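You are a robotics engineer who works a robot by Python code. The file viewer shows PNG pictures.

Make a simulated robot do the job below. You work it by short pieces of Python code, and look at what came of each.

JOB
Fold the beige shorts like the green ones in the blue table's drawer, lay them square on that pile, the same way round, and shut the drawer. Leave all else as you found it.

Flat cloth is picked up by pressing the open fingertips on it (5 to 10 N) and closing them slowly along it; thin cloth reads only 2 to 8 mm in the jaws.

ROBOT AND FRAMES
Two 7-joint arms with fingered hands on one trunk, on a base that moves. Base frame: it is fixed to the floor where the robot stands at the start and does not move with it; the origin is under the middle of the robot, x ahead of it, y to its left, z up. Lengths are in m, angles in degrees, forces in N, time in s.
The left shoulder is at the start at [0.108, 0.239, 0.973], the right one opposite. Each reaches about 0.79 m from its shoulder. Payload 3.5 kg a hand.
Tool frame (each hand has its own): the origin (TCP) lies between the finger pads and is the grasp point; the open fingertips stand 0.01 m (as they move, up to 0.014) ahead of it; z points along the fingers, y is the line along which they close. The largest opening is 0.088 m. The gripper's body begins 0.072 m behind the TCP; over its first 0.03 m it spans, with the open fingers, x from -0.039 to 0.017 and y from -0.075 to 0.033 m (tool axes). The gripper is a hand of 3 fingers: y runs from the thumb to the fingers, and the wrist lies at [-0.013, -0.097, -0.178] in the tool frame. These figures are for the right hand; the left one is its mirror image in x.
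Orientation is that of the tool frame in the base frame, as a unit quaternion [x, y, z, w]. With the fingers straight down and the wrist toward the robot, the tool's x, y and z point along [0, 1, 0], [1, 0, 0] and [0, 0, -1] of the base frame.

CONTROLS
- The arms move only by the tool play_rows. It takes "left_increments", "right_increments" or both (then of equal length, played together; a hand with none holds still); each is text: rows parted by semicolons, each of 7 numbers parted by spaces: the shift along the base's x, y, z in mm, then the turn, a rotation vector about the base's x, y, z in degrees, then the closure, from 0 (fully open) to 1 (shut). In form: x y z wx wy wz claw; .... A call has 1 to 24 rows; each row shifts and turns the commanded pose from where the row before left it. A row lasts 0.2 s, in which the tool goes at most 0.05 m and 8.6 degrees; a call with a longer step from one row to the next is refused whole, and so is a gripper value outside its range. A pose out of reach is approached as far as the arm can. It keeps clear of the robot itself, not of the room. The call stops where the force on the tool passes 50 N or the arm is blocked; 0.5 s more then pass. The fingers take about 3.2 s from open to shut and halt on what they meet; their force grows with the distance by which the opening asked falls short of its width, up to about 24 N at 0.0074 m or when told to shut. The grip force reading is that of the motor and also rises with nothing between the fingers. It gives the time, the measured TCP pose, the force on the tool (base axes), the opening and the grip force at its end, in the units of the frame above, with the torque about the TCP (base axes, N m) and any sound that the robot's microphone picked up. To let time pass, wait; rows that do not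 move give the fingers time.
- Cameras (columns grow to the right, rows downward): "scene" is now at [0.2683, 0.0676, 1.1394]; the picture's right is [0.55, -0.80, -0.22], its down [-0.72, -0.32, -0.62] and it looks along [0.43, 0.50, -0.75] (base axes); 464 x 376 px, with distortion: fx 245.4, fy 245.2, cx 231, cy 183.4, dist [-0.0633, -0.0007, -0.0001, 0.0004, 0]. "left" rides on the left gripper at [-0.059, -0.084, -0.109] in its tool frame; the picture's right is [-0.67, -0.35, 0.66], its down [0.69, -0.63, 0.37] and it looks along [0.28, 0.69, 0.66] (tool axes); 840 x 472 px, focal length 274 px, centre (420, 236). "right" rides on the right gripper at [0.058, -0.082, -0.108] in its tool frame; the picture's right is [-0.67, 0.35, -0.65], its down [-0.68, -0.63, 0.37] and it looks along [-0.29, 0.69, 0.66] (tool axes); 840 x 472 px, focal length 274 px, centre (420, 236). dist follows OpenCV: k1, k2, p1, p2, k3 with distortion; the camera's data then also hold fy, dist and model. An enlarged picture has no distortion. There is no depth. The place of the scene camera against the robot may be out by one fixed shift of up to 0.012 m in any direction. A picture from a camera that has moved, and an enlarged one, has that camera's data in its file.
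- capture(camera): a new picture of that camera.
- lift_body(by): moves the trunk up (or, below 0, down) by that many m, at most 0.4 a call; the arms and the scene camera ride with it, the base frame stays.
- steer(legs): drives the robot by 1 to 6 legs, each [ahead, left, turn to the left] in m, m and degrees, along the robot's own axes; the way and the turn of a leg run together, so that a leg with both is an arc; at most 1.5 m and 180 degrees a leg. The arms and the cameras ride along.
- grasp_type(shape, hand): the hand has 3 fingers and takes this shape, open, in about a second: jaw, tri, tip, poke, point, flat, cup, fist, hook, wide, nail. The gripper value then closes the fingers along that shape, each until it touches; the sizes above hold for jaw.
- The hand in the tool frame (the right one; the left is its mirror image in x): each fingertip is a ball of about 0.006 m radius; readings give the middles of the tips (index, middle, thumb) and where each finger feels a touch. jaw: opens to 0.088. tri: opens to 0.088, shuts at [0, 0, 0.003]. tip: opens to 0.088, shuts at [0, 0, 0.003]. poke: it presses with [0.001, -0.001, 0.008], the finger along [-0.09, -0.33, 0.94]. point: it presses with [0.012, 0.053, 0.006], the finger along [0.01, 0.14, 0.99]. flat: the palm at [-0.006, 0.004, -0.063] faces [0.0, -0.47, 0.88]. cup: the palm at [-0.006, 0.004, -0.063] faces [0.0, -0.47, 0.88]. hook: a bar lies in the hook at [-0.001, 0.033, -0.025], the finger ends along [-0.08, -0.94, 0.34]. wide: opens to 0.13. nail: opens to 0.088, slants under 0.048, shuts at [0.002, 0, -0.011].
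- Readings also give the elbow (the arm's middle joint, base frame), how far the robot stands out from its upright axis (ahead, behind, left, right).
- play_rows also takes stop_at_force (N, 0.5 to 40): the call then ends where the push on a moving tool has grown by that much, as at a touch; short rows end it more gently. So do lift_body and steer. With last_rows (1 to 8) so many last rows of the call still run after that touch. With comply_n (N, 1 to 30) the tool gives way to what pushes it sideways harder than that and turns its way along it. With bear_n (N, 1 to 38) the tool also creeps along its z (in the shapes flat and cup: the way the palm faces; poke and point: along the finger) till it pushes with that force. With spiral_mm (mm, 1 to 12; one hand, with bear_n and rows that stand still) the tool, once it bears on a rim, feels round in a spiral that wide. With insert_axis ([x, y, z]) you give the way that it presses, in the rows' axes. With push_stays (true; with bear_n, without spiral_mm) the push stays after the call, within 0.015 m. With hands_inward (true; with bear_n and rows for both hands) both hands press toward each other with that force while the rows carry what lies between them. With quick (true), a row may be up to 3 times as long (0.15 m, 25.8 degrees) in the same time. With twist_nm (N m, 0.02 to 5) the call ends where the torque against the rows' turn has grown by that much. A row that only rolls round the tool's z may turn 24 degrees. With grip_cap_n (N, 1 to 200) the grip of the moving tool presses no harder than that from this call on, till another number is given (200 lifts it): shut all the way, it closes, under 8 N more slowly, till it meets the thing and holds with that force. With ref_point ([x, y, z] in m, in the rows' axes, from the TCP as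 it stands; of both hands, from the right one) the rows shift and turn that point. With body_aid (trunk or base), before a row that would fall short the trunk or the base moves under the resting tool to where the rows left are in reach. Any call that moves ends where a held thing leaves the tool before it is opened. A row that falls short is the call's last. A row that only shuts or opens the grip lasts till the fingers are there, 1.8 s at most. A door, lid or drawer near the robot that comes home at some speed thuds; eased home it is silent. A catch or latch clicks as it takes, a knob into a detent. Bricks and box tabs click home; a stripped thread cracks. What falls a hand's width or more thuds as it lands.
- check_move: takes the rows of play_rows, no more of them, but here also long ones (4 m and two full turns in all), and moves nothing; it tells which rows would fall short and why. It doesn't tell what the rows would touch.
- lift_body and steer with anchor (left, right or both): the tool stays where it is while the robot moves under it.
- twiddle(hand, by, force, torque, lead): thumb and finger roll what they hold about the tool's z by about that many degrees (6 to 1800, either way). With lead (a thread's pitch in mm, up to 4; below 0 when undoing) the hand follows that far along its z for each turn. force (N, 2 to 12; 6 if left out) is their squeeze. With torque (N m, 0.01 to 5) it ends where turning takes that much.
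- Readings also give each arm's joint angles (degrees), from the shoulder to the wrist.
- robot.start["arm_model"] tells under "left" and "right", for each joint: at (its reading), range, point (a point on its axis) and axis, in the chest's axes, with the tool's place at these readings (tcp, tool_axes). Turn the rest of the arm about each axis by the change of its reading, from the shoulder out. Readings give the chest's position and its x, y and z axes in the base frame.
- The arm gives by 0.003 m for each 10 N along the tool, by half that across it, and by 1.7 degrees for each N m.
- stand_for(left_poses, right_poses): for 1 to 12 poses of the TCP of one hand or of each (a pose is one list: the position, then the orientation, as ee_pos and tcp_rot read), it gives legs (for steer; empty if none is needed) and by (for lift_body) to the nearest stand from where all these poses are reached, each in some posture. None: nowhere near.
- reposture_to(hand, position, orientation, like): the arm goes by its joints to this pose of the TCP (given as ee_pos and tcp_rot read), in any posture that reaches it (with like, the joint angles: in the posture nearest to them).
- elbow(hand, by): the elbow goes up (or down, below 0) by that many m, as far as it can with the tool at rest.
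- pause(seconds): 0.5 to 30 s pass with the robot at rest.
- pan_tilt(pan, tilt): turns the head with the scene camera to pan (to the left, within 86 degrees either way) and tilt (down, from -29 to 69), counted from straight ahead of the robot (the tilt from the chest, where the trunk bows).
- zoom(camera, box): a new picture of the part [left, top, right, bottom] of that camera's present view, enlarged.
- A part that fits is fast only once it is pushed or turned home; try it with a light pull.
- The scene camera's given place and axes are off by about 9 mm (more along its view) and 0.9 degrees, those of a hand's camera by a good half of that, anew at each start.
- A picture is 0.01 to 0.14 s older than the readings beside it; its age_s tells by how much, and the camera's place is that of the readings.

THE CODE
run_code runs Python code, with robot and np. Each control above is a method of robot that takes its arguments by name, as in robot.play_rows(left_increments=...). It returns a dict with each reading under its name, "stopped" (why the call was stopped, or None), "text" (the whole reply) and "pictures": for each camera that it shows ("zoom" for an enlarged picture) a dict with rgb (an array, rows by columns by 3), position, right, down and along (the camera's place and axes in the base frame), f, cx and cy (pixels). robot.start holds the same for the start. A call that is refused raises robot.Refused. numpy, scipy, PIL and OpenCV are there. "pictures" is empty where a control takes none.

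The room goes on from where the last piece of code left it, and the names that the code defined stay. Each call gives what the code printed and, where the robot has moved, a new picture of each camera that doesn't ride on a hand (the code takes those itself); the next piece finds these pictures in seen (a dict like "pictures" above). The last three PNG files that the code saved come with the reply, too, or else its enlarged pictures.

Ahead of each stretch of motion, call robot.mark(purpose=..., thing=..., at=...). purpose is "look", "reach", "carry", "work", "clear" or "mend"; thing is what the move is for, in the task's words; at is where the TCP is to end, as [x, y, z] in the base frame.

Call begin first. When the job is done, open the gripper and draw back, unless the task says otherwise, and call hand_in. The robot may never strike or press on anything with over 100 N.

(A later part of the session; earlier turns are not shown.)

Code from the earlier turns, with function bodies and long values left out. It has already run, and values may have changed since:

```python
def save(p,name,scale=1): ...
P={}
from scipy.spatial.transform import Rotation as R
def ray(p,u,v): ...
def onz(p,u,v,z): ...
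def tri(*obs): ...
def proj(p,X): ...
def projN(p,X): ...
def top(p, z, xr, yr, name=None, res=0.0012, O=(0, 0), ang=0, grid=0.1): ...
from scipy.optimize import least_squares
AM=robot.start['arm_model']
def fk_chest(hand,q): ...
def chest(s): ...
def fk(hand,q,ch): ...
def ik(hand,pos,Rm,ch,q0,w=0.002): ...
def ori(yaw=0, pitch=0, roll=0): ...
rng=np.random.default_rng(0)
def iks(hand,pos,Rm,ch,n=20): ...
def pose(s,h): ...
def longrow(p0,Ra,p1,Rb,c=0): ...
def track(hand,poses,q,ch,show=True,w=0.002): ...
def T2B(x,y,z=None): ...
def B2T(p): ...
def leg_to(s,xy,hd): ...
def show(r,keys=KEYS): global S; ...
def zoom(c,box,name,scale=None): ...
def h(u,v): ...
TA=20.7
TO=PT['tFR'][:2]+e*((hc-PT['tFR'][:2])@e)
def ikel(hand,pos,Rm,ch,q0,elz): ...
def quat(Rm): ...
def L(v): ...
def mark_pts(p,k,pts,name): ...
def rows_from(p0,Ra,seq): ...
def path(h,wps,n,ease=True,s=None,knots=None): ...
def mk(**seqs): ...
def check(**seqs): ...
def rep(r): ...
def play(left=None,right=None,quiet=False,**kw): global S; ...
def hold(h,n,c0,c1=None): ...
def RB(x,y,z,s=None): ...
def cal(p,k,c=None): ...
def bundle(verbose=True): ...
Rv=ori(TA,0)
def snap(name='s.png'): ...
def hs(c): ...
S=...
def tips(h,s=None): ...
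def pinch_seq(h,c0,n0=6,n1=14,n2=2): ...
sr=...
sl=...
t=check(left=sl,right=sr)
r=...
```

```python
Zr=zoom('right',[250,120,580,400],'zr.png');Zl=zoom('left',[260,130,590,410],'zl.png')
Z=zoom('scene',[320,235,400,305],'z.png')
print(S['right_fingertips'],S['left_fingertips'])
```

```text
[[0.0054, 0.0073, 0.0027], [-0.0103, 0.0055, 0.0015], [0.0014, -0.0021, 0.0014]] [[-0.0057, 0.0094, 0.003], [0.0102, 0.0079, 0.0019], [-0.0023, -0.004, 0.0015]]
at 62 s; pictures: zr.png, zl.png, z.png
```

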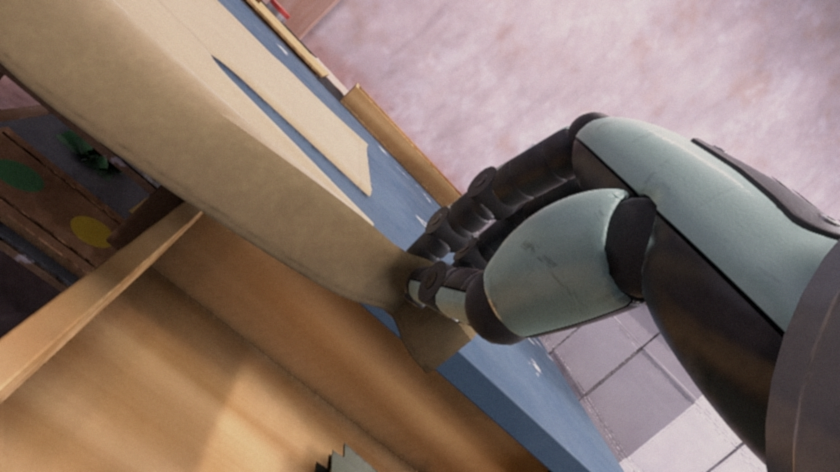

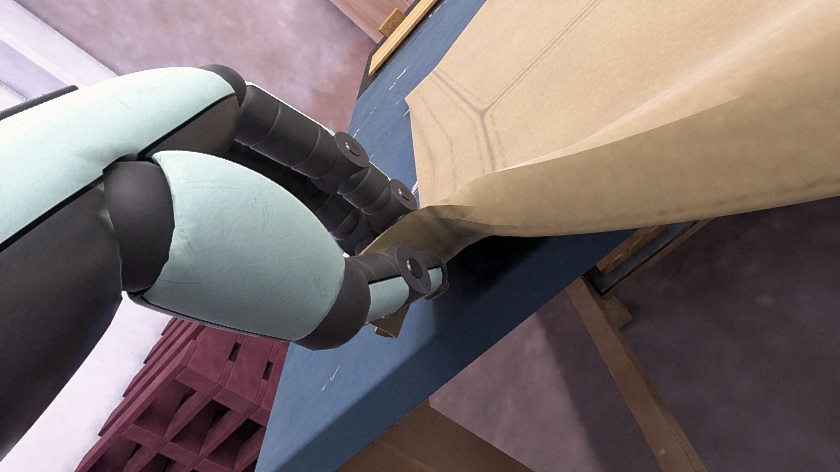

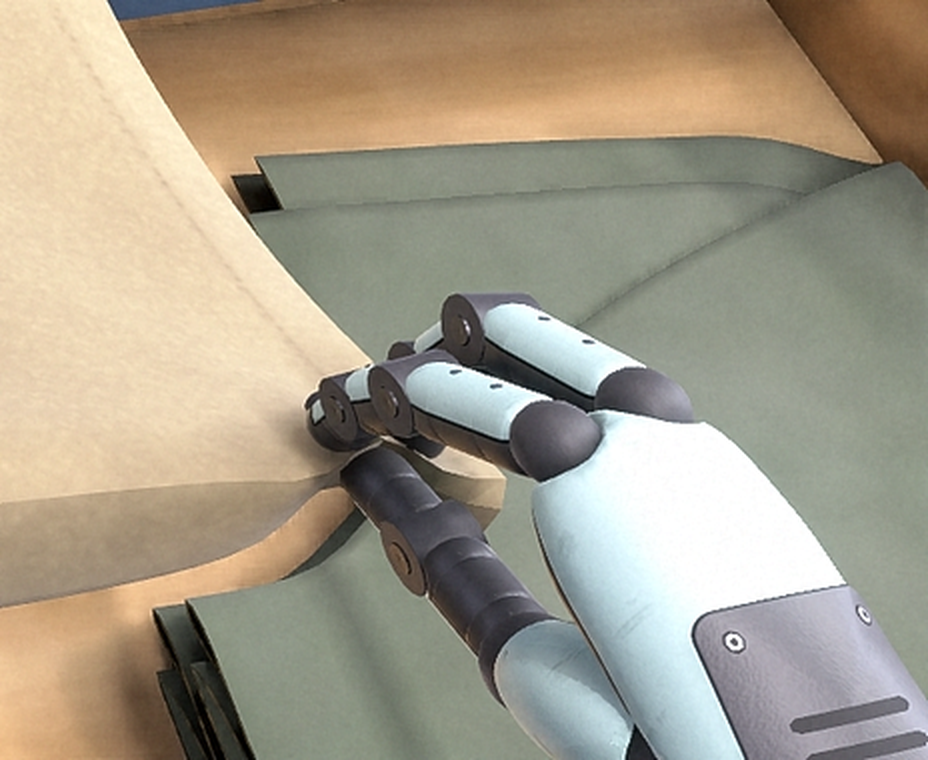

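```python
c=0.125;z0=0.765
def arc(r,th,y): return T2B(c-r*np.cos(np.radians(th)),y,z0+r*np.sin(np.radians(th)))
robot.mark(purpose="work",thing="fold the beige shorts lengthwise",at=L(T2B(0.38,0.128,0.785)))
sr=path('right',[(arc(0.275,28,0.128),ori(TA,25),1),(arc(0.268,47,0.129),ori(TA,10),1),(T2B(c-0.105,0.13,z0+0.235),ori(TA,0),1)],13)
sl=path('left',[(arc(0.157,25,0.549),ori(TA,18),1),(arc(0.154,36,0.548),ori(TA,8),1),(T2B(c-0.105,0.547,z0+0.108),ori(TA,0),1)],13)
t=check(left=sl,right=sr)
if t.startswith('every'):
    r=play(left=sl,right=sr)
    P['s9']=snap()
```

```text
right hand would fall short: row 2, 3, 4, 5, 6, 7, 8, 9, 10 (row 2: joint 4 at its end (1 is at the shoulder); short by 0.016 m and 2.0 degrees; another posture of the arm reaches the last pose; with body_aid the robot looks for a place from which the rows are in reach)
left fingertips at the last pose, as now bent (base frame): [[0.309, 0.996, 0.87], [0.301, 1.01, 0.871], [0.295, 0.995, 0.872]]
right fingertips at the last pose, as now bent (base frame): [[0.451, 0.616, 0.997], [0.453, 0.601, 0.998], [0.443, 0.609, 0.999]]
at 62 s; pictures: scene
```

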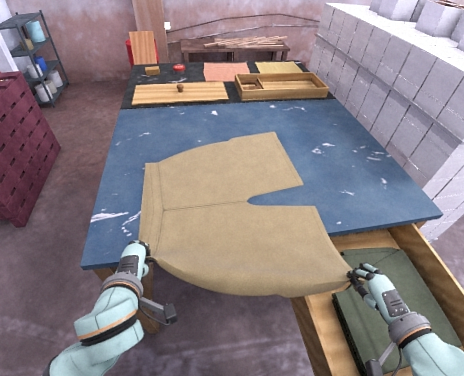

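```python
sr=path('right',[(T2B(-0.112,0.128,0.835),ori(TA,12),1),(T2B(-0.075,0.129,0.905),ori(TA,0),1),(T2B(c-0.105,0.13,z0+0.235),ori(TA,0),1)],14)
sl=path('left',[(T2B(-0.02,0.549,0.81),ori(TA,12),1),(T2B(-0.005,0.548,0.84),ori(TA,3),1),(T2B(c-0.105,0.547,z0+0.108),ori(TA,0),1)],14,knots=[0.35,0.62,1])
t=check(left=sl,right=sr)
# the second half, as seen from the stand 0.21 m further on
d=0.21
sr2=sr+[(T2B(x-d,0.129,z),ori(TA,pt),1) for x,z,pt in [(0.29,0.96,-5),(0.34,0.89,-12),(0.38,0.79,-20)]]
sl2=sl+[(T2B(x-d,0.548,z),ori(TA,pt),1) for x,z,pt in [(0.24,0.85,-5),(0.255,0.82,-12),(0.265,0.79,-20)]]
t=check(left=sl2,right=sr2)
```

```text
right hand would fall short: row 3, 4, 5, 6, 7, 8, 9, 10, 11 (row 3: joint 4 at its end (1 is at the shoulder); short by 0.005 m and 4.0 degrees; another posture of the arm reaches the last pose; with body_aid the robot looks for a place from which the rows are in reach)
left fingertips at the last pose, as now bent (base frame): [[0.308, 0.996, 0.87], [0.301, 1.01, 0.871], [0.295, 0.995, 0.872]]
right fingertips at the last pose, as now bent (base frame): [[0.451, 0.616, 0.997], [0.453, 0.601, 0.998], [0.443, 0.609, 0.999]]
right hand would fall short: row 3, 4, 5, 6, 7, 8, 9, 10, 11, 12, 13, 14, 15 (row 3: joint 4 at its end (1 is at the shoulder); short by 0.005 m and 4.0 degrees; another posture of the arm reaches the last pose; with body_aid the robot looks for a place from which the rows are in reach)
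left fingertips at the last pose, as now bent (base frame): [[0.339, 1.009, 0.784], [0.333, 1.023, 0.786], [0.327, 1.009, 0.791]]
right fingertips at the last pose, as now bent (base frame): [[0.59, 0.667, 0.785], [0.593, 0.653, 0.787], [0.583, 0.661, 0.79]]
at 62 s; pictures: scene
```

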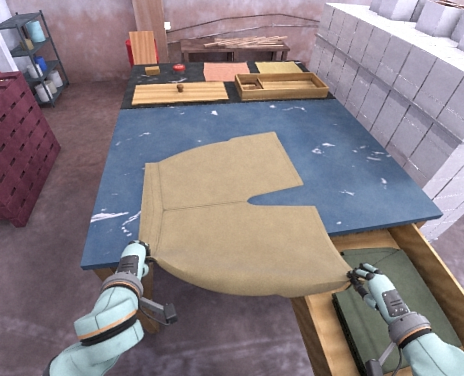

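```python
ch=chest(S);print(B2T(ch[0]))
qs=track('right',[(p,Rm) for p,Rm,_ in sr],np.array(S['right_joint angles']),ch)
for name,wp in [('a',[(T2B(-0.09,0.128,0.82),ori(TA,20),1),(T2B(-0.04,0.129,0.86),ori(TA,0),1)]),
                ('b',[(T2B(-0.10,0.118,0.82),ori(TA+10,20),1),(T2B(-0.05,0.12,0.88),ori(TA+15,0),1)]),
                ('c',[(T2B(-0.10,0.128,0.82),ori(TA+20,25),1),(T2B(-0.06,0.129,0.89),ori(TA+30,10),1)]),
                ('d',[(T2B(-0.07,0.128,0.82),ori(TA,30),1),(T2B(-0.0,0.129,0.87),ori(TA,10),1)])]:
    s_=path('right',wp+[(T2B(c-0.105,0.13,z0+0.235),ori(TA,0),1)],16)
    print(name,robot.check_move(**mk(right=s_))['text'][:170])
```

```text
[-0.4592  0.4409  1.1133]
[0.29  0.547 0.816] [-32.  55.  -9. 142. -27. -42.  91.] e 0.000 a 0.1 elbow [-0.0414  0.246   0.9738]
[0.294 0.548 0.817] [-31.  42.  -2. 142.  -3. -37.  60.] e 0.004 a 0.9 elbow [-0.0759  0.2788  0.9335]
[0.3   0.551 0.82 ] [-27.  44.   0. 142.  10. -43.  55.] e 0.009 a 1.7 elbow [-0.0558  0.276   0.93  ]
[0.307 0.554 0.824] [-22.  51.   0. 142.  21. -52.  59.] e 0.013 a 2.1 elbow [-0.0154  0.2625  0.9408]
[0.316 0.557 0.83 ] [-16.  57.   0. 142.  34. -64.  63.] e 0.012 a 2.0 elbow [0.0298 0.2558 0.953 ]
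[0.326 0.561 0.84 ] [ -8.  60.   0. 142.  48. -77.  67.] e 0.008 a 1.3 elbow [0.0689 0.2597 0.9582]
[0.339 0.567 0.867] [  1.  67.   0. 142.  63. -87.  75.] e 0.003 a 0.6 elbow [0.1145 0.2601 0.9862]
[0.354 0.573 0.9  ] [ 12.  75.  -2. 140.  77. -93.  80.] e 0.000 a 0.0 elbow [0.1555 0.2652 1.0241]
[0.37  0.579 0.924] [ 20.  77.  -4. 136.  84. -96.  81.] e 0.000 a 0.0 elbow [0.1771 0.2735 1.0407]
[0.387 0.586 0.946] [ 27.  78.  -6. 133.  89. -98.  81.] e 0.000 a 0.0 elbow [0.1944 0.2831 1.0507]
[0.404 0.593 0.964] [  34.   77.   -9.  129.   92. -100.   80.] e 0.000 a 0.0 elbow [0.2101 0.294  1.0571]
[0.42  0.599 0.979] [  40.   76.  -11.  125.   95. -103.   80.] e 0.000 a 0.0 elbow [0.2238 0.3052 1.0611]
[0.434 0.604 0.991] [  44.   75.  -14.  122.   96. -104.   79.] e 0.000 a 0.0 elbow [0.235  0.3156 1.0637]
[0.445 0.608 1.   ] [  48.   74.  -15.  119.   97. -106.   78.] e 0.000 a 0.0 elbow [0.2436 0.3244 1.0655]
a every row is in reach
right fingertips at the last pose, as now bent (base frame): [[0.451, 0.616, 0.997], [0.454, 0.601, 0.998], [0.443, 0.609, 0.999]]
b every row is in reach
right fingertips at the last pose, as now bent (base frame): [[0.451, 0.616, 0.997], [0.453, 0.601, 0.998], [0.443, 0.609, 0.999]]
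c every row is in reach
right fingertips at the last pose, as now bent (base frame): [[0.451, 0.616, 0.997], [0.453, 0.601, 0.998], [0.443, 0.609, 0.999]]
d every row is in reach
right fingertips at the last pose, as now bent (base frame): [[0.451, 0.616, 0.997], [0.454, 0.601, 0.998], [0.443, 0.609, 0.999]]
at 62 s; pictures: scene
```

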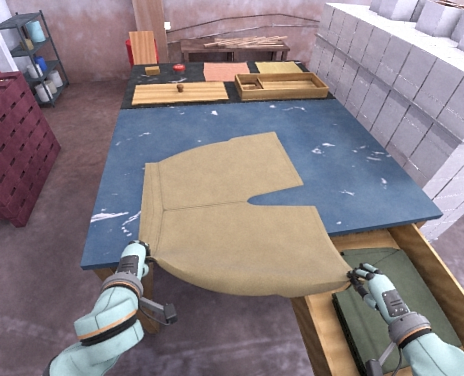

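```python
for wp in [[(T2B(-0.112,0.128,0.832),ori(TA+24,25),1),(T2B(-0.07,0.129,0.91),ori(TA+32,10),1)],[(T2B(-0.10,0.128,0.82),ori(TA+20,25),1),(T2B(-0.06,0.129,0.89),ori(TA+30,10),1)]]:
    sr=path('right',wp+[(T2B(c-0.105,0.13,z0+0.235),ori(TA+5,0),1)],17)
    sl=path('left',[(T2B(-0.018,0.549,0.81),ori(TA,14),1),(T2B(-0.003,0.548,0.84),ori(TA,5),1),(T2B(c-0.105,0.547,z0+0.108),ori(TA,0),1)],17,knots=[0.33,0.6,1])
    t=check(left=sl,right=sr)
    if t.startswith('every'): break
d=0.21
sr2=sr+[(T2B(x-d,0.129,z),ori(TA,pt),1) for x,z,pt in [(0.29,0.96,-5),(0.34,0.89,-12),(0.38,0.79,-20)]]
sl2=sl+[(T2B(x-d,0.548,z),ori(TA,pt),1) for x,z,pt in [(0.24,0.85,-5),(0.255,0.82,-12),(0.265,0.79,-20)]]
t2=check(left=sl2,right=sr2)
if t.startswith('every'):
    r=play(left=sl,right=sr)
    P['s9']=snap()
```

```text
every row is in reach
left fingertips at the last pose, as now bent (base frame): [[0.309, 0.996, 0.87], [0.301, 1.009, 0.871], [0.295, 0.995, 0.872]]
right fingertips at the last pose, as now bent (base frame): [[0.45, 0.617, 0.997], [0.454, 0.602, 0.998], [0.443, 0.609, 0.999]]
every row is in reach
left fingertips at the last pose, as now bent (base frame): [[0.339, 1.009, 0.784], [0.333, 1.022, 0.786], [0.327, 1.009, 0.791]]
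right fingertips at the last pose, as now bent (base frame): [[0.59, 0.668, 0.785], [0.593, 0.653, 0.787], [0.583, 0.661, 0.79]]
stopped : None
t : 66.6
left_force : [-0.6, -0.3, -2.9]
left_gripper_width : 0.0035
left_grasp_force : 23.9
left_joint angles : [40.0, 12.0, -18.9, 117.8, 55.4, -137.3, 83.9]
right_force : [1.3, 0.6, -0.4]
right_gripper_width : 0.0016
right_grasp_force : 24.3
right_joint angles : [-42.3, 126.5, 52.2, 112.9, 98.9, -51.6, 61.8]
left joints allow a turn about the tool's z of : [170.0, -50.0]
right joints allow a turn about the tool's z of : [80.0, -60.0]
left T [0.0197 0.5464 0.8733] elbow [-0.236   0.7073  0.862 ]
right T [0.0199 0.1297 0.9997] elbow [-0.3148 -0.039   1.252 ]
robot [-0.4857  0.4413] 20.7 trunk [-0.193, 0.262]
at 67 s; pictures: scene, s.png
```

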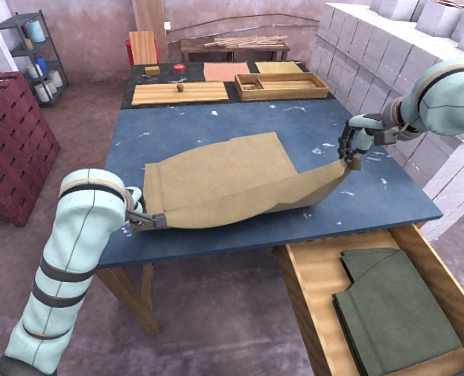

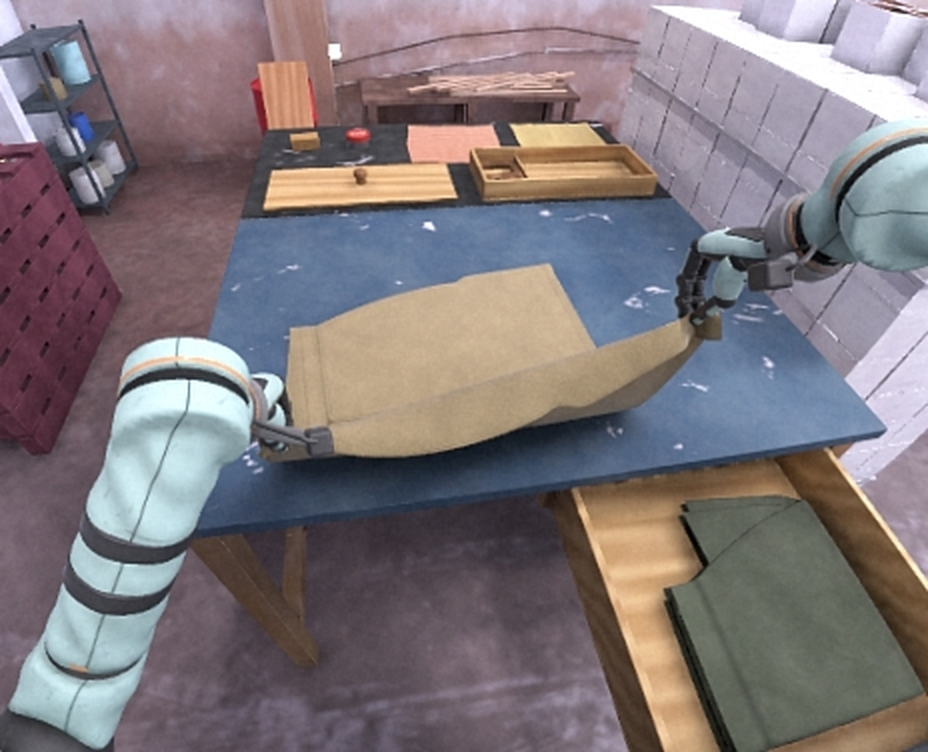

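```python
r=robot.steer(legs=[[0.21,0,0]]);rep(r)
P['s10']=snap();hs('right');hs('left')
```

```text
stopped : None
t : 69.5
left_force : [0.3, -0.8, 0.1]
left_gripper_width : 0.0035
left_grasp_force : 23.9
left_joint angles : [40.0, 12.0, -18.8, 117.8, 55.4, -137.3, 83.8]
right_force : [1.1, 1.3, -1.3]
right_gripper_width : 0.0016
right_grasp_force : 24.4
right_joint angles : [-42.3, 126.4, 52.2, 112.9, 98.8, -51.6, 61.8]
left T [0.2264 0.5468 0.8736] elbow [-0.0296  0.7073  0.862 ]
right T [0.2271 0.1299 0.9997] elbow [-0.1076 -0.0393  1.252 ]
robot [-0.2811  0.4438] 20.4 trunk [-0.193, 0.262]
at 70 s; pictures: scene, s.png, r.png, l.png
```

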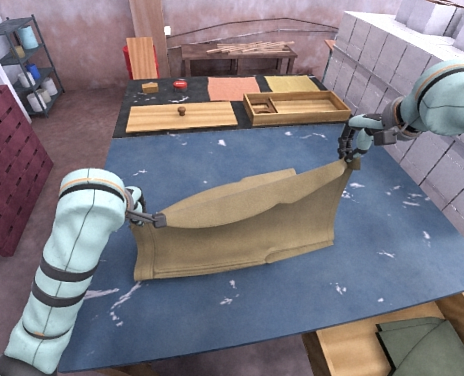

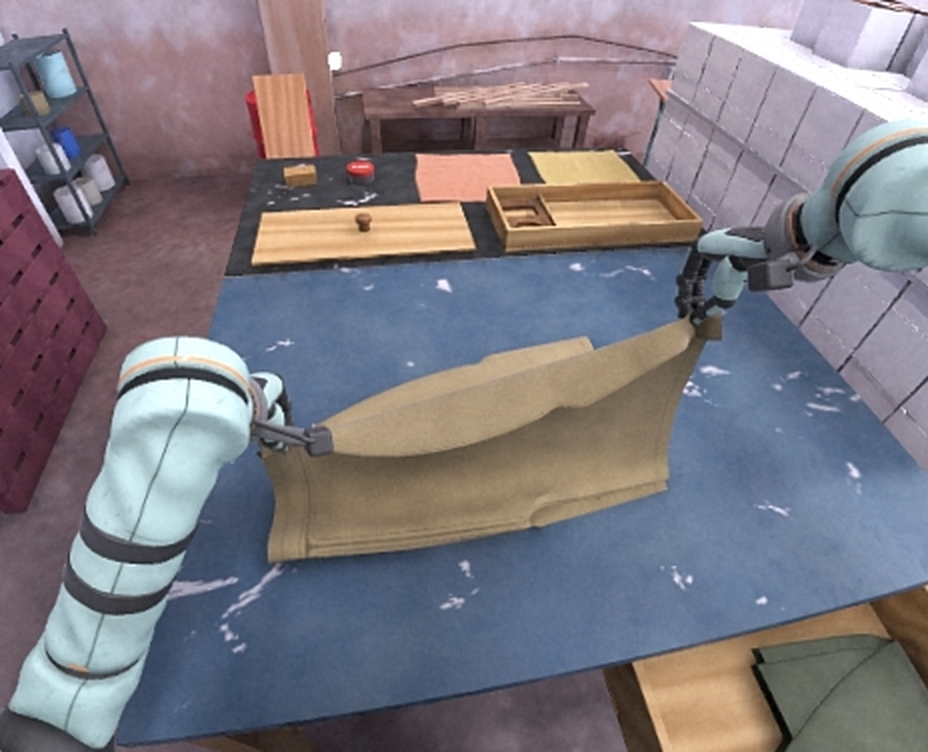

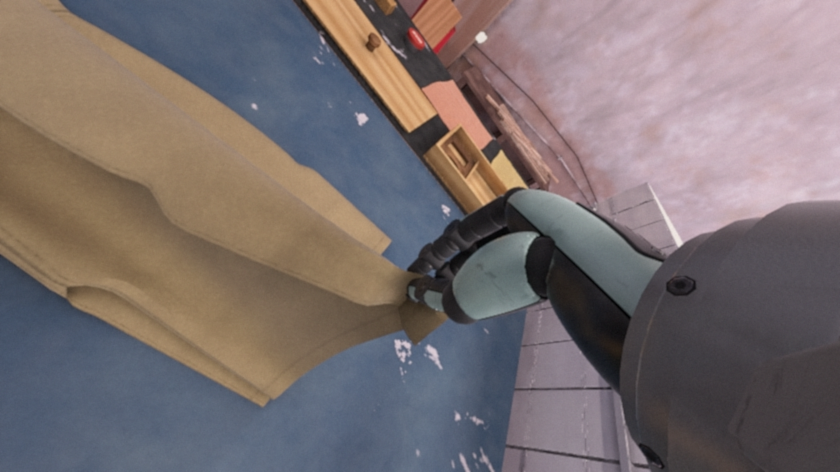

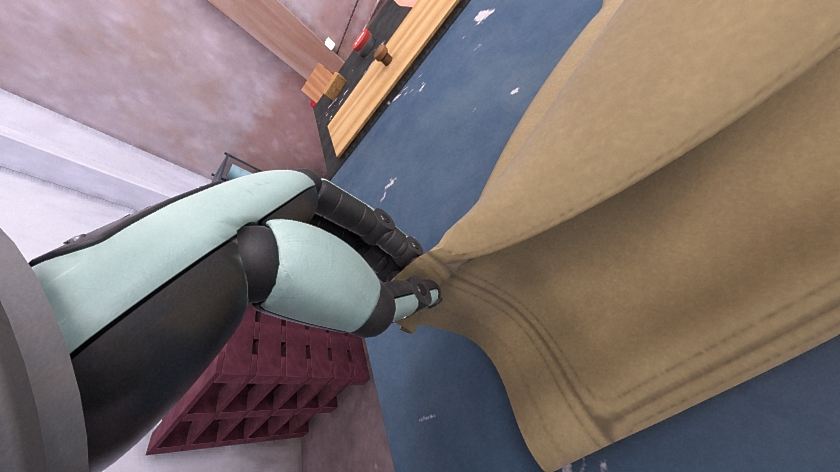

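```python
Z=zoom('scene',[110,140,370,300],'z.png')
a=top(cal(Z,'s'),0.764,(0.0,0.55),(-0.05,0.7),'t1.png',res=0.0008,O=TO,ang=TA,grid=0.05)
```

```text
at 70 s; pictures: z.png, t1.png
```

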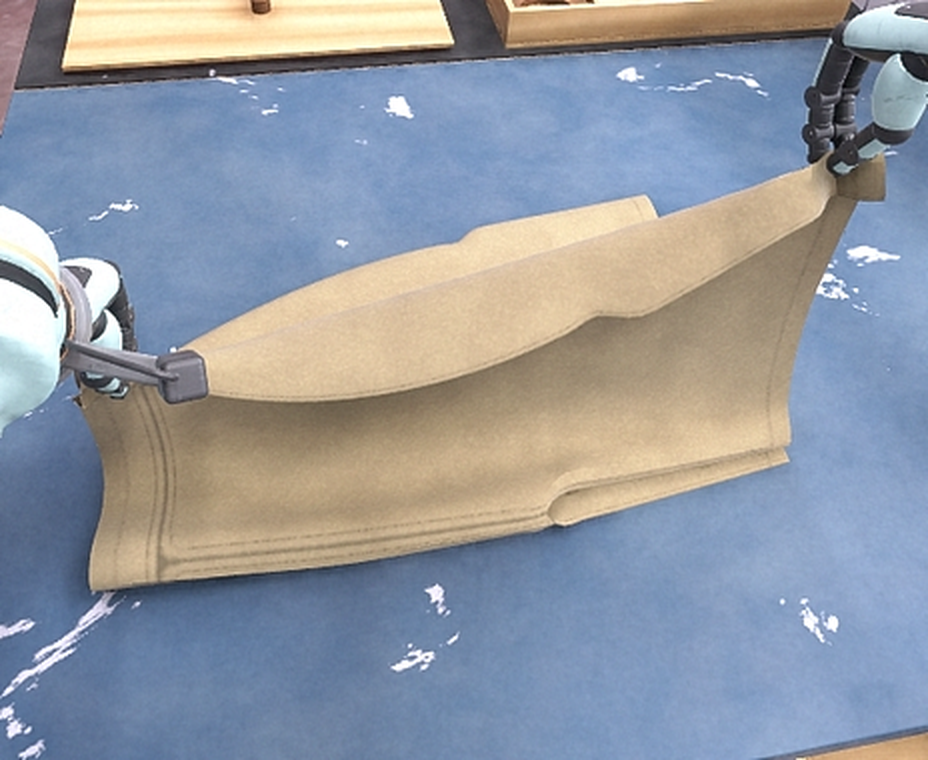

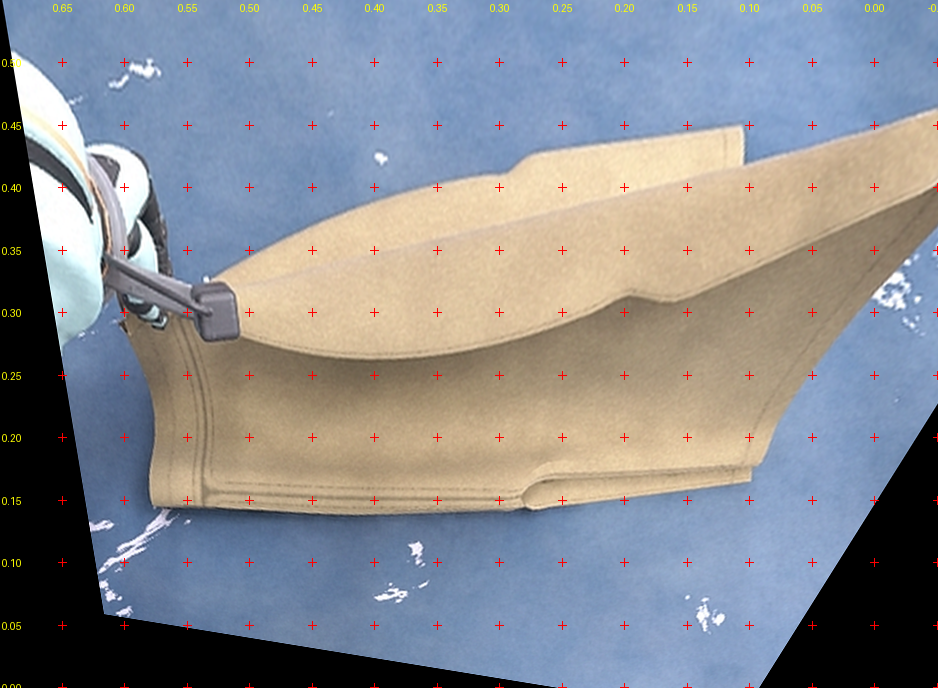

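```python
for ptR in [-28,-22,-16]:
    sr=path('right',[(T2B(0.30,0.131,0.955),ori(TA,-8),1),(T2B(0.358,0.132,0.878),ori(TA,ptR*0.7),1),(T2B(0.388,0.133,0.795),ori(TA,ptR),1)],16)
    sl=path('left',[(T2B(0.24,0.548,0.852),ori(TA,-10),1),(T2B(0.252,0.549,0.822),ori(TA,-22),1),(T2B(0.259,0.549,0.795),ori(TA,-30),1)],16,knots=[0.33,0.68,1])
    t=check(left=sl,right=sr)
    if t.startswith('every'): break
if t.startswith('every'):
    r=play(left=sl,right=sr)
    Z=zoom('scene',[110,120,370,300],'z.png');hs('right');hs('left')
```

```text
right hand would fall short: row 7, 8, 9, 10, 11, 12, 13, 14, 15, 16 (row 7: joint 1, 2 at its end (1 is at the shoulder); short by 0.012 m and 1.0 degrees; the last pose is in reach with the trunk moved by -0.1 m; with body_aid the robot looks for a place from which the rows are in reach)
left fingertips at the last pose, as now bent (base frame): [[0.528, 1.082, 0.789], [0.522, 1.095, 0.79], [0.517, 1.082, 0.797]]
right fingertips at the last pose, as now bent (base frame): [[0.792, 0.748, 0.789], [0.795, 0.734, 0.791], [0.786, 0.742, 0.795]]
right hand would fall short: row 7, 8, 9, 10, 11, 12, 13, 14, 15, 16 (row 7: joint 1, 2 at its end (1 is at the shoulder); short by 0.01 m and 1.0 degrees; another posture of the arm reaches the last pose; with body_aid the robot looks for a place from which the rows are in reach)
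left fingertips at the last pose, as now bent (base frame): [[0.528, 1.082, 0.789], [0.522, 1.095, 0.79], [0.517, 1.082, 0.797]]
right fingertips at the last pose, as now bent (base frame): [[0.792, 0.749, 0.789], [0.795, 0.734, 0.792], [0.786, 0.742, 0.795]]
right hand would fall short: row 7, 8, 9, 10, 11, 12, 13, 14, 15, 16 (row 7: joint 1, 2 at its end (1 is at the shoulder); short by 0.007 m and 0.0 degrees; another posture of the arm reaches the last pose; with body_aid the robot looks for a place from which the rows are in reach)
left fingertips at the last pose, as now bent (base frame): [[0.528, 1.082, 0.789], [0.522, 1.095, 0.79], [0.517, 1.082, 0.797]]
right fingertips at the last pose, as now bent (base frame): [[0.793, 0.749, 0.79], [0.796, 0.734, 0.792], [0.786, 0.742, 0.795]]
at 70 s; pictures: scene
```

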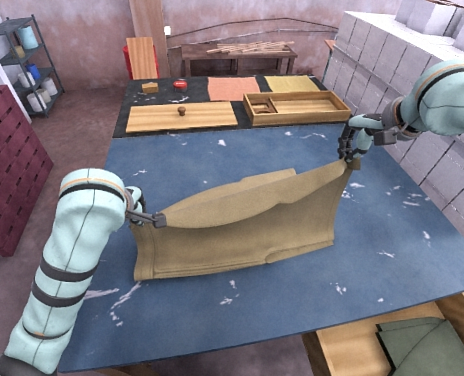

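```python
r=robot.elbow(hand='right',by=-0.17);rep(r)
for ptR in [-28,-22,-16]:
    sr=path('right',[(T2B(0.30,0.131,0.955),ori(TA,-8),1),(T2B(0.358,0.132,0.878),ori(TA,ptR*0.7),1),(T2B(0.388,0.133,0.795),ori(TA,ptR),1)],16)
    sl=path('left',[(T2B(0.24,0.548,0.852),ori(TA,-10),1),(T2B(0.252,0.549,0.822),ori(TA,-22),1),(T2B(0.259,0.549,0.795),ori(TA,-30),1)],16,knots=[0.33,0.68,1])
    t=check(left=sl,right=sr)
    if t.startswith('every'): break
if t.startswith('every'):
    r=play(left=sl,right=sr)
    Z=zoom('scene',[110,120,370,300],'z.png');hs('right');hs('left')
```

```text
stopped : None
t : 71.4
left_force : [-0.5, -0.5, -0.6]
left_gripper_width : 0.0035
left_grasp_force : 24.0
left_joint angles : [40.0, 12.1, -18.9, 117.7, 55.3, -137.1, 83.7]
right_force : [-0.9, 2.5, -2.2]
right_gripper_width : 0.0016
right_grasp_force : 23.8
right_joint angles : [-66.1, 123.9, 78.9, 112.1, 96.5, -59.6, 63.0]
right hand out of reach, approached as far as the arm can : row 1
left T [0.2263 0.5468 0.8735] elbow [-0.0296  0.7073  0.863 ]
right T [0.2269 0.1299 0.9999] elbow [-0.1057 -0.0518  1.224 ]
robot [-0.2812  0.4437] 20.4 trunk [-0.193, 0.262]
right hand would fall short: row 7, 8, 9, 10, 11, 12, 13, 14, 15, 16 (row 7: joint 1, 2 at its end (1 is at the shoulder); short by 0.012 m and 1.0 degrees; the last pose is in reach with the trunk moved by -0.1 m; with body_aid the robot looks for a place from which the rows are in reach)
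left fingertips at the last pose, as now bent (base frame): [[0.528, 1.082, 0.789], [0.522, 1.095, 0.79], [0.517, 1.082, 0.797]]
right fingertips at the last pose, as now bent (base frame): [[0.792, 0.749, 0.789], [0.795, 0.734, 0.791], [0.786, 0.742, 0.795]]
right hand would fall short: row 7, 8, 9, 10, 11, 12, 13, 14, 15, 16 (row 7: joint 1, 2 at its end (1 is at the shoulder); short by 0.01 m and 1.0 degrees; another posture of the arm reaches the last pose; with body_aid the robot looks for a place from which the rows are in reach)
left fingertips at the last pose, as now bent (base frame): [[0.528, 1.082, 0.789], [0.522, 1.095, 0.79], [0.517, 1.082, 0.797]]
right fingertips at the last pose, as now bent (base frame): [[0.793, 0.749, 0.789], [0.796, 0.734, 0.791], [0.786, 0.742, 0.795]]
right hand would fall short: row 7, 8, 9, 10, 11, 12, 13, 14, 15, 16 (row 7: joint 1, 2 at its end (1 is at the shoulder); short by 0.008 m and 0.0 degrees; another posture of the arm reaches the last pose; with body_aid the robot looks for a place from which the rows are in reach)
left fingertips at the last pose, as now bent (base frame): [[0.528, 1.082, 0.789], [0.522, 1.095, 0.79], [0.517, 1.082, 0.797]]
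right fingertips at the last pose, as now bent (base frame): [[0.793, 0.749, 0.79], [0.796, 0.734, 0.792], [0.786, 0.742, 0.795]]
at 72 s; pictures: scene
```

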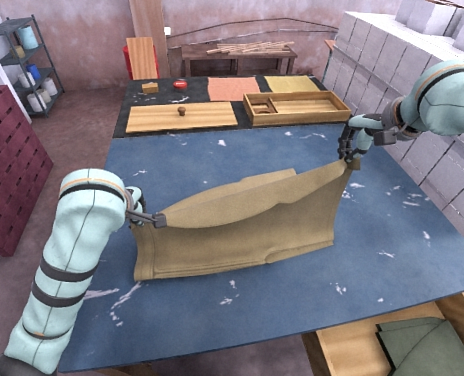

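```python
ch=chest(S);qa=np.array(S['right_joint angles'])
for yaw in [0,20,40,-20]:
  for pt in [20,10,0,-10,-20]:
    q,e,a=ik('right',T2B(0.388,0.133,0.79),ori(TA+yaw,pt),ch,qa);print(yaw,pt,np.round(q),round(e,3),round(a,1))
print()
for tgt,Rt in [(T2B(0.227,0.13,0.99),ori(TA,0)),(T2B(0.30,0.131,0.955),ori(TA,-8)),(T2B(0.34,0.131,0.90),ori(TA,-12))]:
  for elz in [1.05,1.12,1.18]:
    qb,e=ikel('right',tgt,Rt,ch,np.array([48,74,-15,119,97,-106,78.]),elz);print(np.round(qb),round(e,4))
    print('   ',' | '.join('%.2f %.2f %.2f'%tuple(B2T(fk('right',qa+(qb-qa)*t,ch)[0])) for t in np.linspace(0,1,7)))
```

```text
0 20 [-64. 145.  39.  97.   4. -25. 144.] 0.116 4.6
0 10 [-64. 145.  41.  96.  21. -19. 124.] 0.116 4.8
0 0 [-64. 145.  43.  94.  49. -17.  97.] 0.119 8.2
0 -10 [-64. 145.  44.  92.  78. -18.  70.] 0.124 12.6
0 -20 [-64. 145.  46.  90.  99. -23.  53.] 0.131 17.4
20 20 [-64. 145.  37.  94. 134.  17. -21.] 0.116 2.9
20 10 [-64. 145.  39.  93. 154.   9. -36.] 0.116 4.0
20 0 [-64. 145.  42.  91.  55.  -5.  69.] 0.119 8.3
20 -10 [-64. 145.  44.  90.  99. -12.  28.] 0.124 13.0
20 -20 [-64. 145.  45.  89. 111. -20.  20.] 0.131 17.9
40 20 [-64. 145.  36.  91.  80.  18.  19.] 0.12 9.5
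40 10 [-64. 145.  38.  90.  61.  10.  41.] 0.12 9.4
40 0 [-64. 145.  41.  89.   4.   7.  98.] 0.122 11.5
40 -10 [-64. 145.  43.  89. 143. -12. -32.] 0.127 14.9
40 -20 [-64. 145.  45.  88. 129. -19. -16.] 0.133 19.0
-20 20 [-64. 145.  42. 100.  28. -36. 139.] 0.122 11.4
-20 10 [-64. 145.  43.  98.  40. -31. 127.] 0.121 10.4
-20 0 [-64. 145.  45.  95.  56. -28. 111.] 0.122 11.4
-20 -10 [-64. 145.  45.  93.  75. -27.  94.] 0.126 14.0
-20 -20 [-64. 145.  46.  91.  94. -28.  79.] 0.131 17.5

[  45.   71.  -13.  119.   95. -108.   78.] 0.0
    0.22 0.13 1.00 | 0.21 0.05 1.03 | 0.19 -0.01 1.04 | 0.18 -0.03 1.03 | 0.18 -0.01 1.00 | 0.20 0.05 0.99 | 0.23 0.13 0.99
[ 55.  85. -31. 120.  94. -89.  77.] 0.0
    0.22 0.13 1.00 | 0.21 0.07 1.03 | 0.20 0.02 1.03 | 0.19 0.00 1.02 | 0.20 0.02 1.01 | 0.21 0.07 0.99 | 0.23 0.13 0.99
[ 80.  94. -63. 121.  92. -74.  76.] 0.0
    0.22 0.13 1.00 | 0.22 0.07 1.02 | 0.21 0.03 1.03 | 0.20 0.02 1.02 | 0.21 0.04 1.00 | 0.22 0.08 0.99 | 0.23 0.13 0.99
[  59.   63.  -28.   96.   93. -105.   68.] 0.0
    0.22 0.13 1.00 | 0.22 0.02 1.04 | 0.20 -0.06 1.05 | 0.19 -0.09 1.01 | 0.21 -0.06 0.97 | 0.26 0.02 0.94 | 0.30 0.13 0.95
[ 73.  74. -53.  97.  97. -86.  66.] 0.0
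    0.22 0.13 1.00 | 0.22 0.03 1.03 | 0.21 -0.04 1.03 | 0.21 -0.06 1.00 | 0.23 -0.02 0.97 | 0.27 0.05 0.95 | 0.30 0.13 0.95
[ 94.  79. -83.  98. 100. -70.  64.] 0.0
    0.22 0.13 1.00 | 0.22 0.04 1.03 | 0.21 -0.02 1.02 | 0.22 -0.03 0.99 | 0.25 0.01 0.95 | 0.28 0.08 0.94 | 0.30 0.13 0.95
[ 65.  58. -40.  80.  90. -94.  58.] 0.0
    0.22 0.13 1.00 | 0.22 -0.00 1.04 | 0.20 -0.10 1.04 | 0.20 -0.13 0.99 | 0.23 -0.09 0.92 | 0.29 0.01 0.89 | 0.34 0.13 0.90
[ 81.  67. -70.  81.  98. -75.  57.] 0.0
    0.22 0.13 1.00 | 0.22 0.01 1.03 | 0.21 -0.07 1.02 | 0.22 -0.09 0.96 | 0.25 -0.04 0.91 | 0.30 0.05 0.88 | 0.34 0.13 0.90
[ 100.   68. -101.   81.  106.  -58.   53.] 0.0
    0.22 0.13 1.00 | 0.22 0.01 1.02 | 0.21 -0.06 0.99 | 0.23 -0.05 0.93 | 0.26 0.01 0.88 | 0.30 0.09 0.87 | 0.34 0.13 0.90
at 72 s; pictures: none, as the robot has not moved
```

```python
rg=np.array(AM['right']['range'],float)
p_start=B2T(fk('right',qa,ch)[0])
def segpts(q0,q1,n=9): return [fk('right',q0+(q1-q0)*t,ch) for t in np.linspace(0,1,n)[1:]]
def cost1(qb,v=False):
    res=[]
    for p,Rm,pts in segpts(qa,qb):
        T=B2T(p);rr=np.hypot(T[0]-0.135,T[2]-0.765)
        res+=[(T[1]-0.135)*100,max(0,rr-0.262)*200,max(0,0.225-rr)*60,max(0,0.2-T[0])*100]
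        if v: print(T,round(rr,3),Rm[:,2],B2T(pts[3]))
    res.append(max(0,qb[1]-92)*0.3);res.append(max(0,20-qb[0])*0.1)
    res+=list(R.from_matrix(Rm@ori(TA,-8).T).as_rotvec()*0.7)
    return np.array(res)
best=[]
for i in range(12):
    q0=np.array([40,85,-30,120,94,-89,77.])+rng.normal(size=7)*[20,5,20,10,40,30,30]
    s=least_squares(cost1,np.clip(q0,rg[:,0]+6,rg[:,1]-6),bounds=(rg[:,0]+5,rg[:,1]-5),max_nfev=60);best.append((s.cost,s.x))
best.sort(key=lambda x:x[0])
for cst,q in best[:3]: print(cst,np.round(q));cost1(q,True)
```

```text
0.4351677455987791 [ 38.  92. -54. 131. 130.  58. -70.]
[0.2118 0.1308 0.9974] 0.245 [ 0.0139  0.0855 -0.9962] [-0.1279 -0.0626  1.2276]
[0.2062 0.1334 0.9981] 0.244 [ 0.0582  0.2138 -0.9752] [-0.1486 -0.0714  1.2241]
[0.2074 0.1359 1.0026] 0.248 [ 0.1375  0.3634 -0.9215] [-0.1651 -0.0805  1.2122]
[0.2145 0.137  1.0085] 0.256 [ 0.2464  0.4985 -0.8312] [-0.1747 -0.0888  1.1939]
[0.225  0.1359 1.0112] 0.262 [ 0.3723  0.5832 -0.7221] [-0.1758 -0.0952  1.1717]
[0.2365 0.1337 1.0056] 0.261 [ 0.4964  0.5963 -0.6309] [-0.1676 -0.0986  1.1488]
[0.2454 0.1333 0.988 ] 0.249 [ 0.5971  0.5381 -0.595 ] [-0.1506 -0.0983  1.1286]
[0.2478 0.1364 0.9583] 0.224 [ 0.654   0.4203 -0.629 ] [-0.1262 -0.0937  1.1142]
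0.4393471886606606 [ 33.  92. -47. 130. 135.  52. -70.]
[0.211  0.1308 0.9978] 0.245 [ 0.0081  0.0821 -0.9966] [-0.1277 -0.0626  1.2273]
[0.2048 0.1336 0.9987] 0.244 [ 0.0468  0.206  -0.9775] [-0.1483 -0.0714  1.2239]
[0.2055 0.1362 1.0034] 0.249 [ 0.1206  0.3517 -0.9283] [-0.165  -0.0804  1.2124]
[0.2124 0.1372 1.0092] 0.256 [ 0.2245  0.4855 -0.845 ] [-0.1753 -0.0886  1.1945]
[0.2231 0.1358 1.0118] 0.262 [ 0.3462  0.5728 -0.743 ] [-0.1775 -0.0951  1.1726]
[0.2349 0.1333 1.0062] 0.261 [ 0.4672  0.5924 -0.6564] [-0.171  -0.0989  1.1494]
[0.2447 0.1328 0.9887] 0.249 [ 0.5654  0.5432 -0.6208] [-0.1557 -0.0991  1.1281]
[0.2485 0.1369 0.9587] 0.224 [ 0.6195  0.4365 -0.6525] [-0.1331 -0.0954  1.1116]
0.43974355118887853 [ 33.  92. -47. 130. 135.  51. -69.]
[0.211  0.1308 0.9978] 0.245 [ 0.0077  0.0821 -0.9966] [-0.1277 -0.0626  1.2273]
[0.2047 0.1336 0.9988] 0.244 [ 0.0458  0.2059 -0.9775] [-0.1483 -0.0714  1.2239]
[0.2055 0.1362 1.0034] 0.249 [ 0.1191  0.3516 -0.9286] [-0.1649 -0.0804  1.2124]
[0.2122 0.1372 1.0092] 0.256 [ 0.2226  0.4855 -0.8455] [-0.1753 -0.0886  1.1945]
[0.2229 0.1358 1.0118] 0.262 [ 0.3439  0.5731 -0.7439] [-0.1776 -0.0951  1.1726]
[0.2348 0.1333 1.0063] 0.261 [ 0.4646  0.5932 -0.6575] [-0.1711 -0.0989  1.1495]
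[0.2447 0.1328 0.9887] 0.249 [ 0.5626  0.5448 -0.6219] [-0.156  -0.0992  1.1281]
[0.2485 0.1369 0.9587] 0.225 [ 0.6167  0.439  -0.6535] [-0.1334 -0.0955  1.1115]
at 72 s; pictures: none, as the robot has not moved
```

```python
lo=rg[:,0]+5;hi=rg[:,1]-5;hi[5]=-22;lo[6]=-60;hi[6]=140;lo[4]=-20;hi[4]=140
best=[]
for i in range(12):
    q0=np.array([40,85,-30,120,94,-50,57.])+rng.normal(size=7)*[20,5,20,10,40,20,30]
    s=least_squares(cost1,np.clip(q0,lo+1,hi-1),bounds=(lo,hi),max_nfev=80);best.append((s.cost,s.x))
best.sort(key=lambda x:x[0])
for cst,q in best[:2]: print(cst,np.round(q));cost1(q,True)
qb=best[0][1];pb,Rb,_=fk('right',qb,ch)
tr=path('right',[(T2B(0.31,0.131,0.93),ori(TA,-5),1),(T2B(0.358,0.132,0.868),ori(TA,-15),1),(T2B(0.388,0.133,0.795),ori(TA,-20),1)],8,s={'right_ee_pos':pb,'right_tcp_rot':quat(Rb)})
_=track('right',[(p,Rm) for p,Rm,_ in tr],qb,ch)
```

```text
6.626862663134324 [  2.  98.  -2. 120. 140. -22. 140.]
[0.212  0.127  1.0013] 0.249 [-0.1     0.1999 -0.9747] [-0.1233 -0.0613  1.2261]
[0.2036 0.1268 1.0034] 0.248 [-0.1606  0.4191 -0.8937] [-0.1404 -0.0681  1.2253]
[0.1991 0.1277 1.0071] 0.25 [-0.1687  0.6341 -0.7547] [-0.1559 -0.0752  1.2196]
[0.1982 0.1291 1.0116] 0.255 [-0.1227  0.8154 -0.5658] [-0.1688 -0.0821  1.2095]
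[0.2005 0.1307 1.0155] 0.259 [-0.0279  0.9375 -0.347 ] [-0.1781 -0.0885  1.1956]
[0.2054 0.1331 1.0176] 0.262 [ 0.1051  0.9862 -0.1282] [-0.1832 -0.094   1.1788]
[0.212  0.1371 1.0162] 0.263 [0.2619 0.9635 0.0569] [-0.1835 -0.0983  1.1602]
[0.2195 0.1444 1.0106] 0.26 [0.4263 0.8869 0.178 ] [-0.1787 -0.1008  1.1408]
6.626862663140965 [  2.  98.  -2. 120. 140. -22. 140.]
[0.212  0.127  1.0013] 0.249 [-0.1     0.1999 -0.9747] [-0.1233 -0.0613  1.2261]
[0.2036 0.1268 1.0034] 0.248 [-0.1606  0.4191 -0.8937] [-0.1404 -0.0681  1.2253]
[0.1991 0.1277 1.0071] 0.25 [-0.1687  0.6341 -0.7547] [-0.1559 -0.0752  1.2196]
[0.1982 0.1291 1.0116] 0.255 [-0.1227  0.8154 -0.5658] [-0.1688 -0.0821  1.2095]
[0.2005 0.1307 1.0155] 0.259 [-0.0279  0.9375 -0.347 ] [-0.1781 -0.0885  1.1956]
[0.2054 0.1331 1.0176] 0.262 [ 0.1051  0.9862 -0.1282] [-0.1832 -0.094   1.1788]
[0.212  0.1371 1.0162] 0.263 [0.2619 0.9635 0.0569] [-0.1835 -0.0983  1.1602]
[0.2195 0.1444 1.0106] 0.26 [0.4263 0.8869 0.178 ] [-0.1787 -0.1008  1.1408]
[0.628 0.693 1.01 ] [  9.  96.  -5. 116. 139. -35. 134.] e 0.000 a 0.0 elbow [0.3491 0.3254 1.1315]
[0.632 0.693 1.007] [ 22.  92. -12. 110. 135. -52. 127.] e 0.000 a 0.0 elbow [0.3686 0.3353 1.1174]
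[0.642 0.695 0.999] [ 37.  87. -20. 104. 129. -71. 117.] e 0.000 a 0.0 elbow [0.3997 0.3566 1.1021]
[0.659 0.699 0.984] [ 50.  80. -26. 100. 120. -86. 104.] e 0.000 a 0.0 elbow [0.4332 0.3871 1.0908]
[0.683 0.704 0.962] [ 57.  73. -31.  98. 107. -93.  87.] e 0.000 a 0.0 elbow [0.4586 0.4185 1.0787]
[0.711 0.71  0.936] [ 60.  67. -35.  97.  91. -93.  69.] e 0.000 a 0.0 elbow [0.4725 0.4433 1.0624]
[0.763 0.731 0.865] [ 67.  51. -41.  68.  88. -92.  51.] e 0.000 a 0.0 elbow [0.5004 0.5225 1.0363]
[0.789 0.741 0.795] [ 72.  38. -43.  40.  84. -83.  35.] e 0.000 a 0.0 elbow [0.5074 0.5945 1.0249]
at 72 s; pictures: none, as the robot has not moved
```

```python
pE=T2B(0.335,0.134,0.905);RE=ori(TA,-12)
def cost2(x,v=False):
    qm,qb=x[:7],x[7:];res=[]
    for p,Rm,pts in segpts(qa,qm)+segpts(qm,qb):
        T=B2T(p);rr=np.hypot(T[0]-0.135,T[2]-0.765)
        res+=[(T[1]-0.135)*100,max(0,rr-0.258)*200,max(0,0.225-rr)*80,max(0,0.2-T[0])*100,max(0,Rm[2,2]+0.6)*5]
        if v: print(T,round(rr,3),Rm[:,2],B2T(pts[3]))
    res+=list((p-pE)*200)+list(R.from_matrix(Rm@RE.T).as_rotvec()*4)
    res+=list((qm-(qa+qb)/2)*0.003)
    return np.array(res)
lo=np.r_[rg[:,0]+5,rg[:,0]+5];hi=np.r_[rg[:,1]-5,rg[:,1]-5];hi[12]=-30
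qb0,_=ikel('right',pE,RE,ch,np.array([48,74,-15,119,97,-106,78.]),1.12)
best=[]
for qm0 in ([33,92,-47,130,135,51,-69],[0,100,0,125,110,-10,20],[10,100,-10,125,60,-20,60],[20,100,-20,120,120,-30,90]):
    s=least_squares(cost2,np.clip(np.r_[qm0,qb0],lo+1,hi-1),bounds=(lo,hi),max_nfev=60);best.append((s.cost,s.x))
best.sort(key=lambda x:x[0])
print([round(b[0],2) for b in best])
x=best[0][1];print(np.round(x[:7]),np.round(x[7:]));_=cost2(x,True)
```

```text
[np.float64(0.12), np.float64(0.12), np.float64(0.12), np.float64(0.12)]
[ 38. 114. -48. 127. 115.  14.  21.] [ 74.  65. -56.  81.  98. -83.  56.]
[0.215  0.1332 0.9956] 0.244 [-0.0148  0.0585 -0.9982] [-0.1162 -0.0557  1.2323]
[0.2077 0.1349 0.9923] 0.239 [-0.0281  0.1341 -0.9906] [-0.1282 -0.0578  1.2391]
[0.2027 0.1352 0.9915] 0.236 [-0.0327  0.228  -0.9731] [-0.1406 -0.0611  1.2422]
[0.2   0.135 0.993] 0.237 [-0.0258  0.3359 -0.9416] [-0.1523 -0.0652  1.2416]
[0.1998 0.1351 0.9966] 0.24 [-0.006   0.4505 -0.8928] [-0.1625 -0.0698  1.238 ]
[0.2017 0.1352 1.0016] 0.246 [ 0.0268  0.5627 -0.8263] [-0.1702 -0.0746  1.2319]
[0.205  0.1351 1.0072] 0.252 [ 0.0717  0.6633 -0.745 ] [-0.1751 -0.079   1.2242]
[0.2091 0.1344 1.0122] 0.258 [ 0.1269  0.7446 -0.6554] [-0.177  -0.0829  1.2161]
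[0.2252 0.1353 0.9953] 0.247 [ 0.0559  0.7025 -0.7096] [-0.16   -0.0893  1.1907]
[0.2418 0.1355 0.977 ] 0.237 [-0.0074  0.6418 -0.7669] [-0.1393 -0.0914  1.1671]
[0.2587 0.1353 0.9582] 0.229 [-0.0634  0.5637 -0.8236] [-0.1156 -0.0889  1.146 ]
[0.2756 0.135  0.9403] 0.225 [-0.1119  0.469  -0.8761] [-0.0895 -0.0818  1.1279]
[0.292  0.1347 0.9247] 0.224 [-0.1527  0.3588 -0.9209] [-0.0619 -0.0701  1.1134]
[0.3076 0.1344 0.9127] 0.227 [-0.1849  0.2345 -0.9544] [-0.0338 -0.054   1.1027]
[0.322  0.1343 0.9057] 0.234 [-0.2074  0.098  -0.9734] [-0.0059 -0.0337  1.096 ]
[0.3351 0.1344 0.9051] 0.244 [-0.219  -0.0478 -0.9746] [ 0.0206 -0.0095  1.0933]
at 72 s; pictures: none, as the robot has not moved
```

```python
qm,qb=x[:7],x[7:]
pm,Rm_,_=fk('right',qm,ch)
r=robot.reposture_to(hand='right',position=L(pm+Rm_@np.array([0.002,0.003,0.0025])),orientation=quat(Rm_),like=L(qm));rep(r)
print(np.round(np.array(r['right_joint angles'])-qm))
q1=np.array(r['right_joint angles'])
for p,Rm,pts in segpts(q1,qb): print(B2T(p))
P['s11']=snap()
```

```text
stopped : None
t : 75.5
left_force : [0.7, -1.9, -0.6]
left_gripper_width : 0.0035
left_grasp_force : 24.0
left_joint angles : [40.0, 12.3, -19.0, 117.5, 55.2, -136.7, 83.6]
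right_force : [3.1, -0.3, -1.7]
right_gripper_width : 0.0016
right_grasp_force : 24.7
right_joint angles : [30.6, 114.0, -40.0, 127.0, 116.5, 14.6, 19.6]
left T [0.2264 0.5468 0.8734] elbow [-0.0302  0.7086  0.864 ]
right T [0.2129 0.1374 1.0125] elbow [-0.1759 -0.0787  1.2199]
robot [-0.2812  0.4437] 20.4 trunk [-0.193, 0.262]
[-8.  0.  8. -0.  2.  1. -1.]
[0.2258 0.1333 0.9977]
[0.2417 0.1313 0.9794]
[0.258  0.1303 0.9599]
[0.2743 0.1302 0.9408]
[0.2904 0.1309 0.9239]
[0.3061 0.132  0.911 ]
[0.321  0.1332 0.9041]
[0.3351 0.1344 0.9051]
at 76 s; pictures: scene, s.png
```

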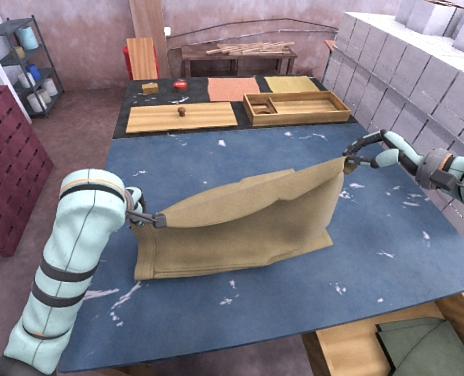

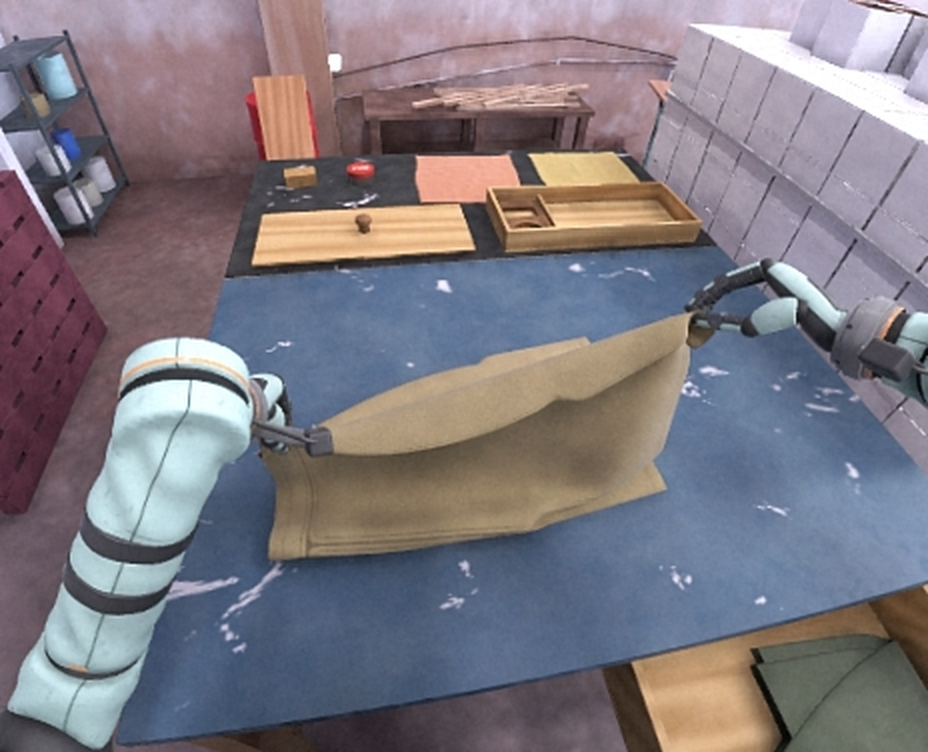

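```python
r=robot.reposture_to(hand='right',position=L(T2B(0.336,0.133,0.905)),orientation=quat(RE),like=L(qb));rep(r)
P['s12']=snap();hs('right')
Z=zoom('scene',[110,120,370,300],'z.png')
```

```text
Traceback (most recent call last):
  File "code53", line 2, in <module>
    r=robot.reposture_to(hand='right',position=L(T2B(0.336,0.133,0.905)),orientation=quat(RE),like=L(qb));rep(r)
Refused: it found no way there; nothing moved
at 78 s; pictures: scene
```

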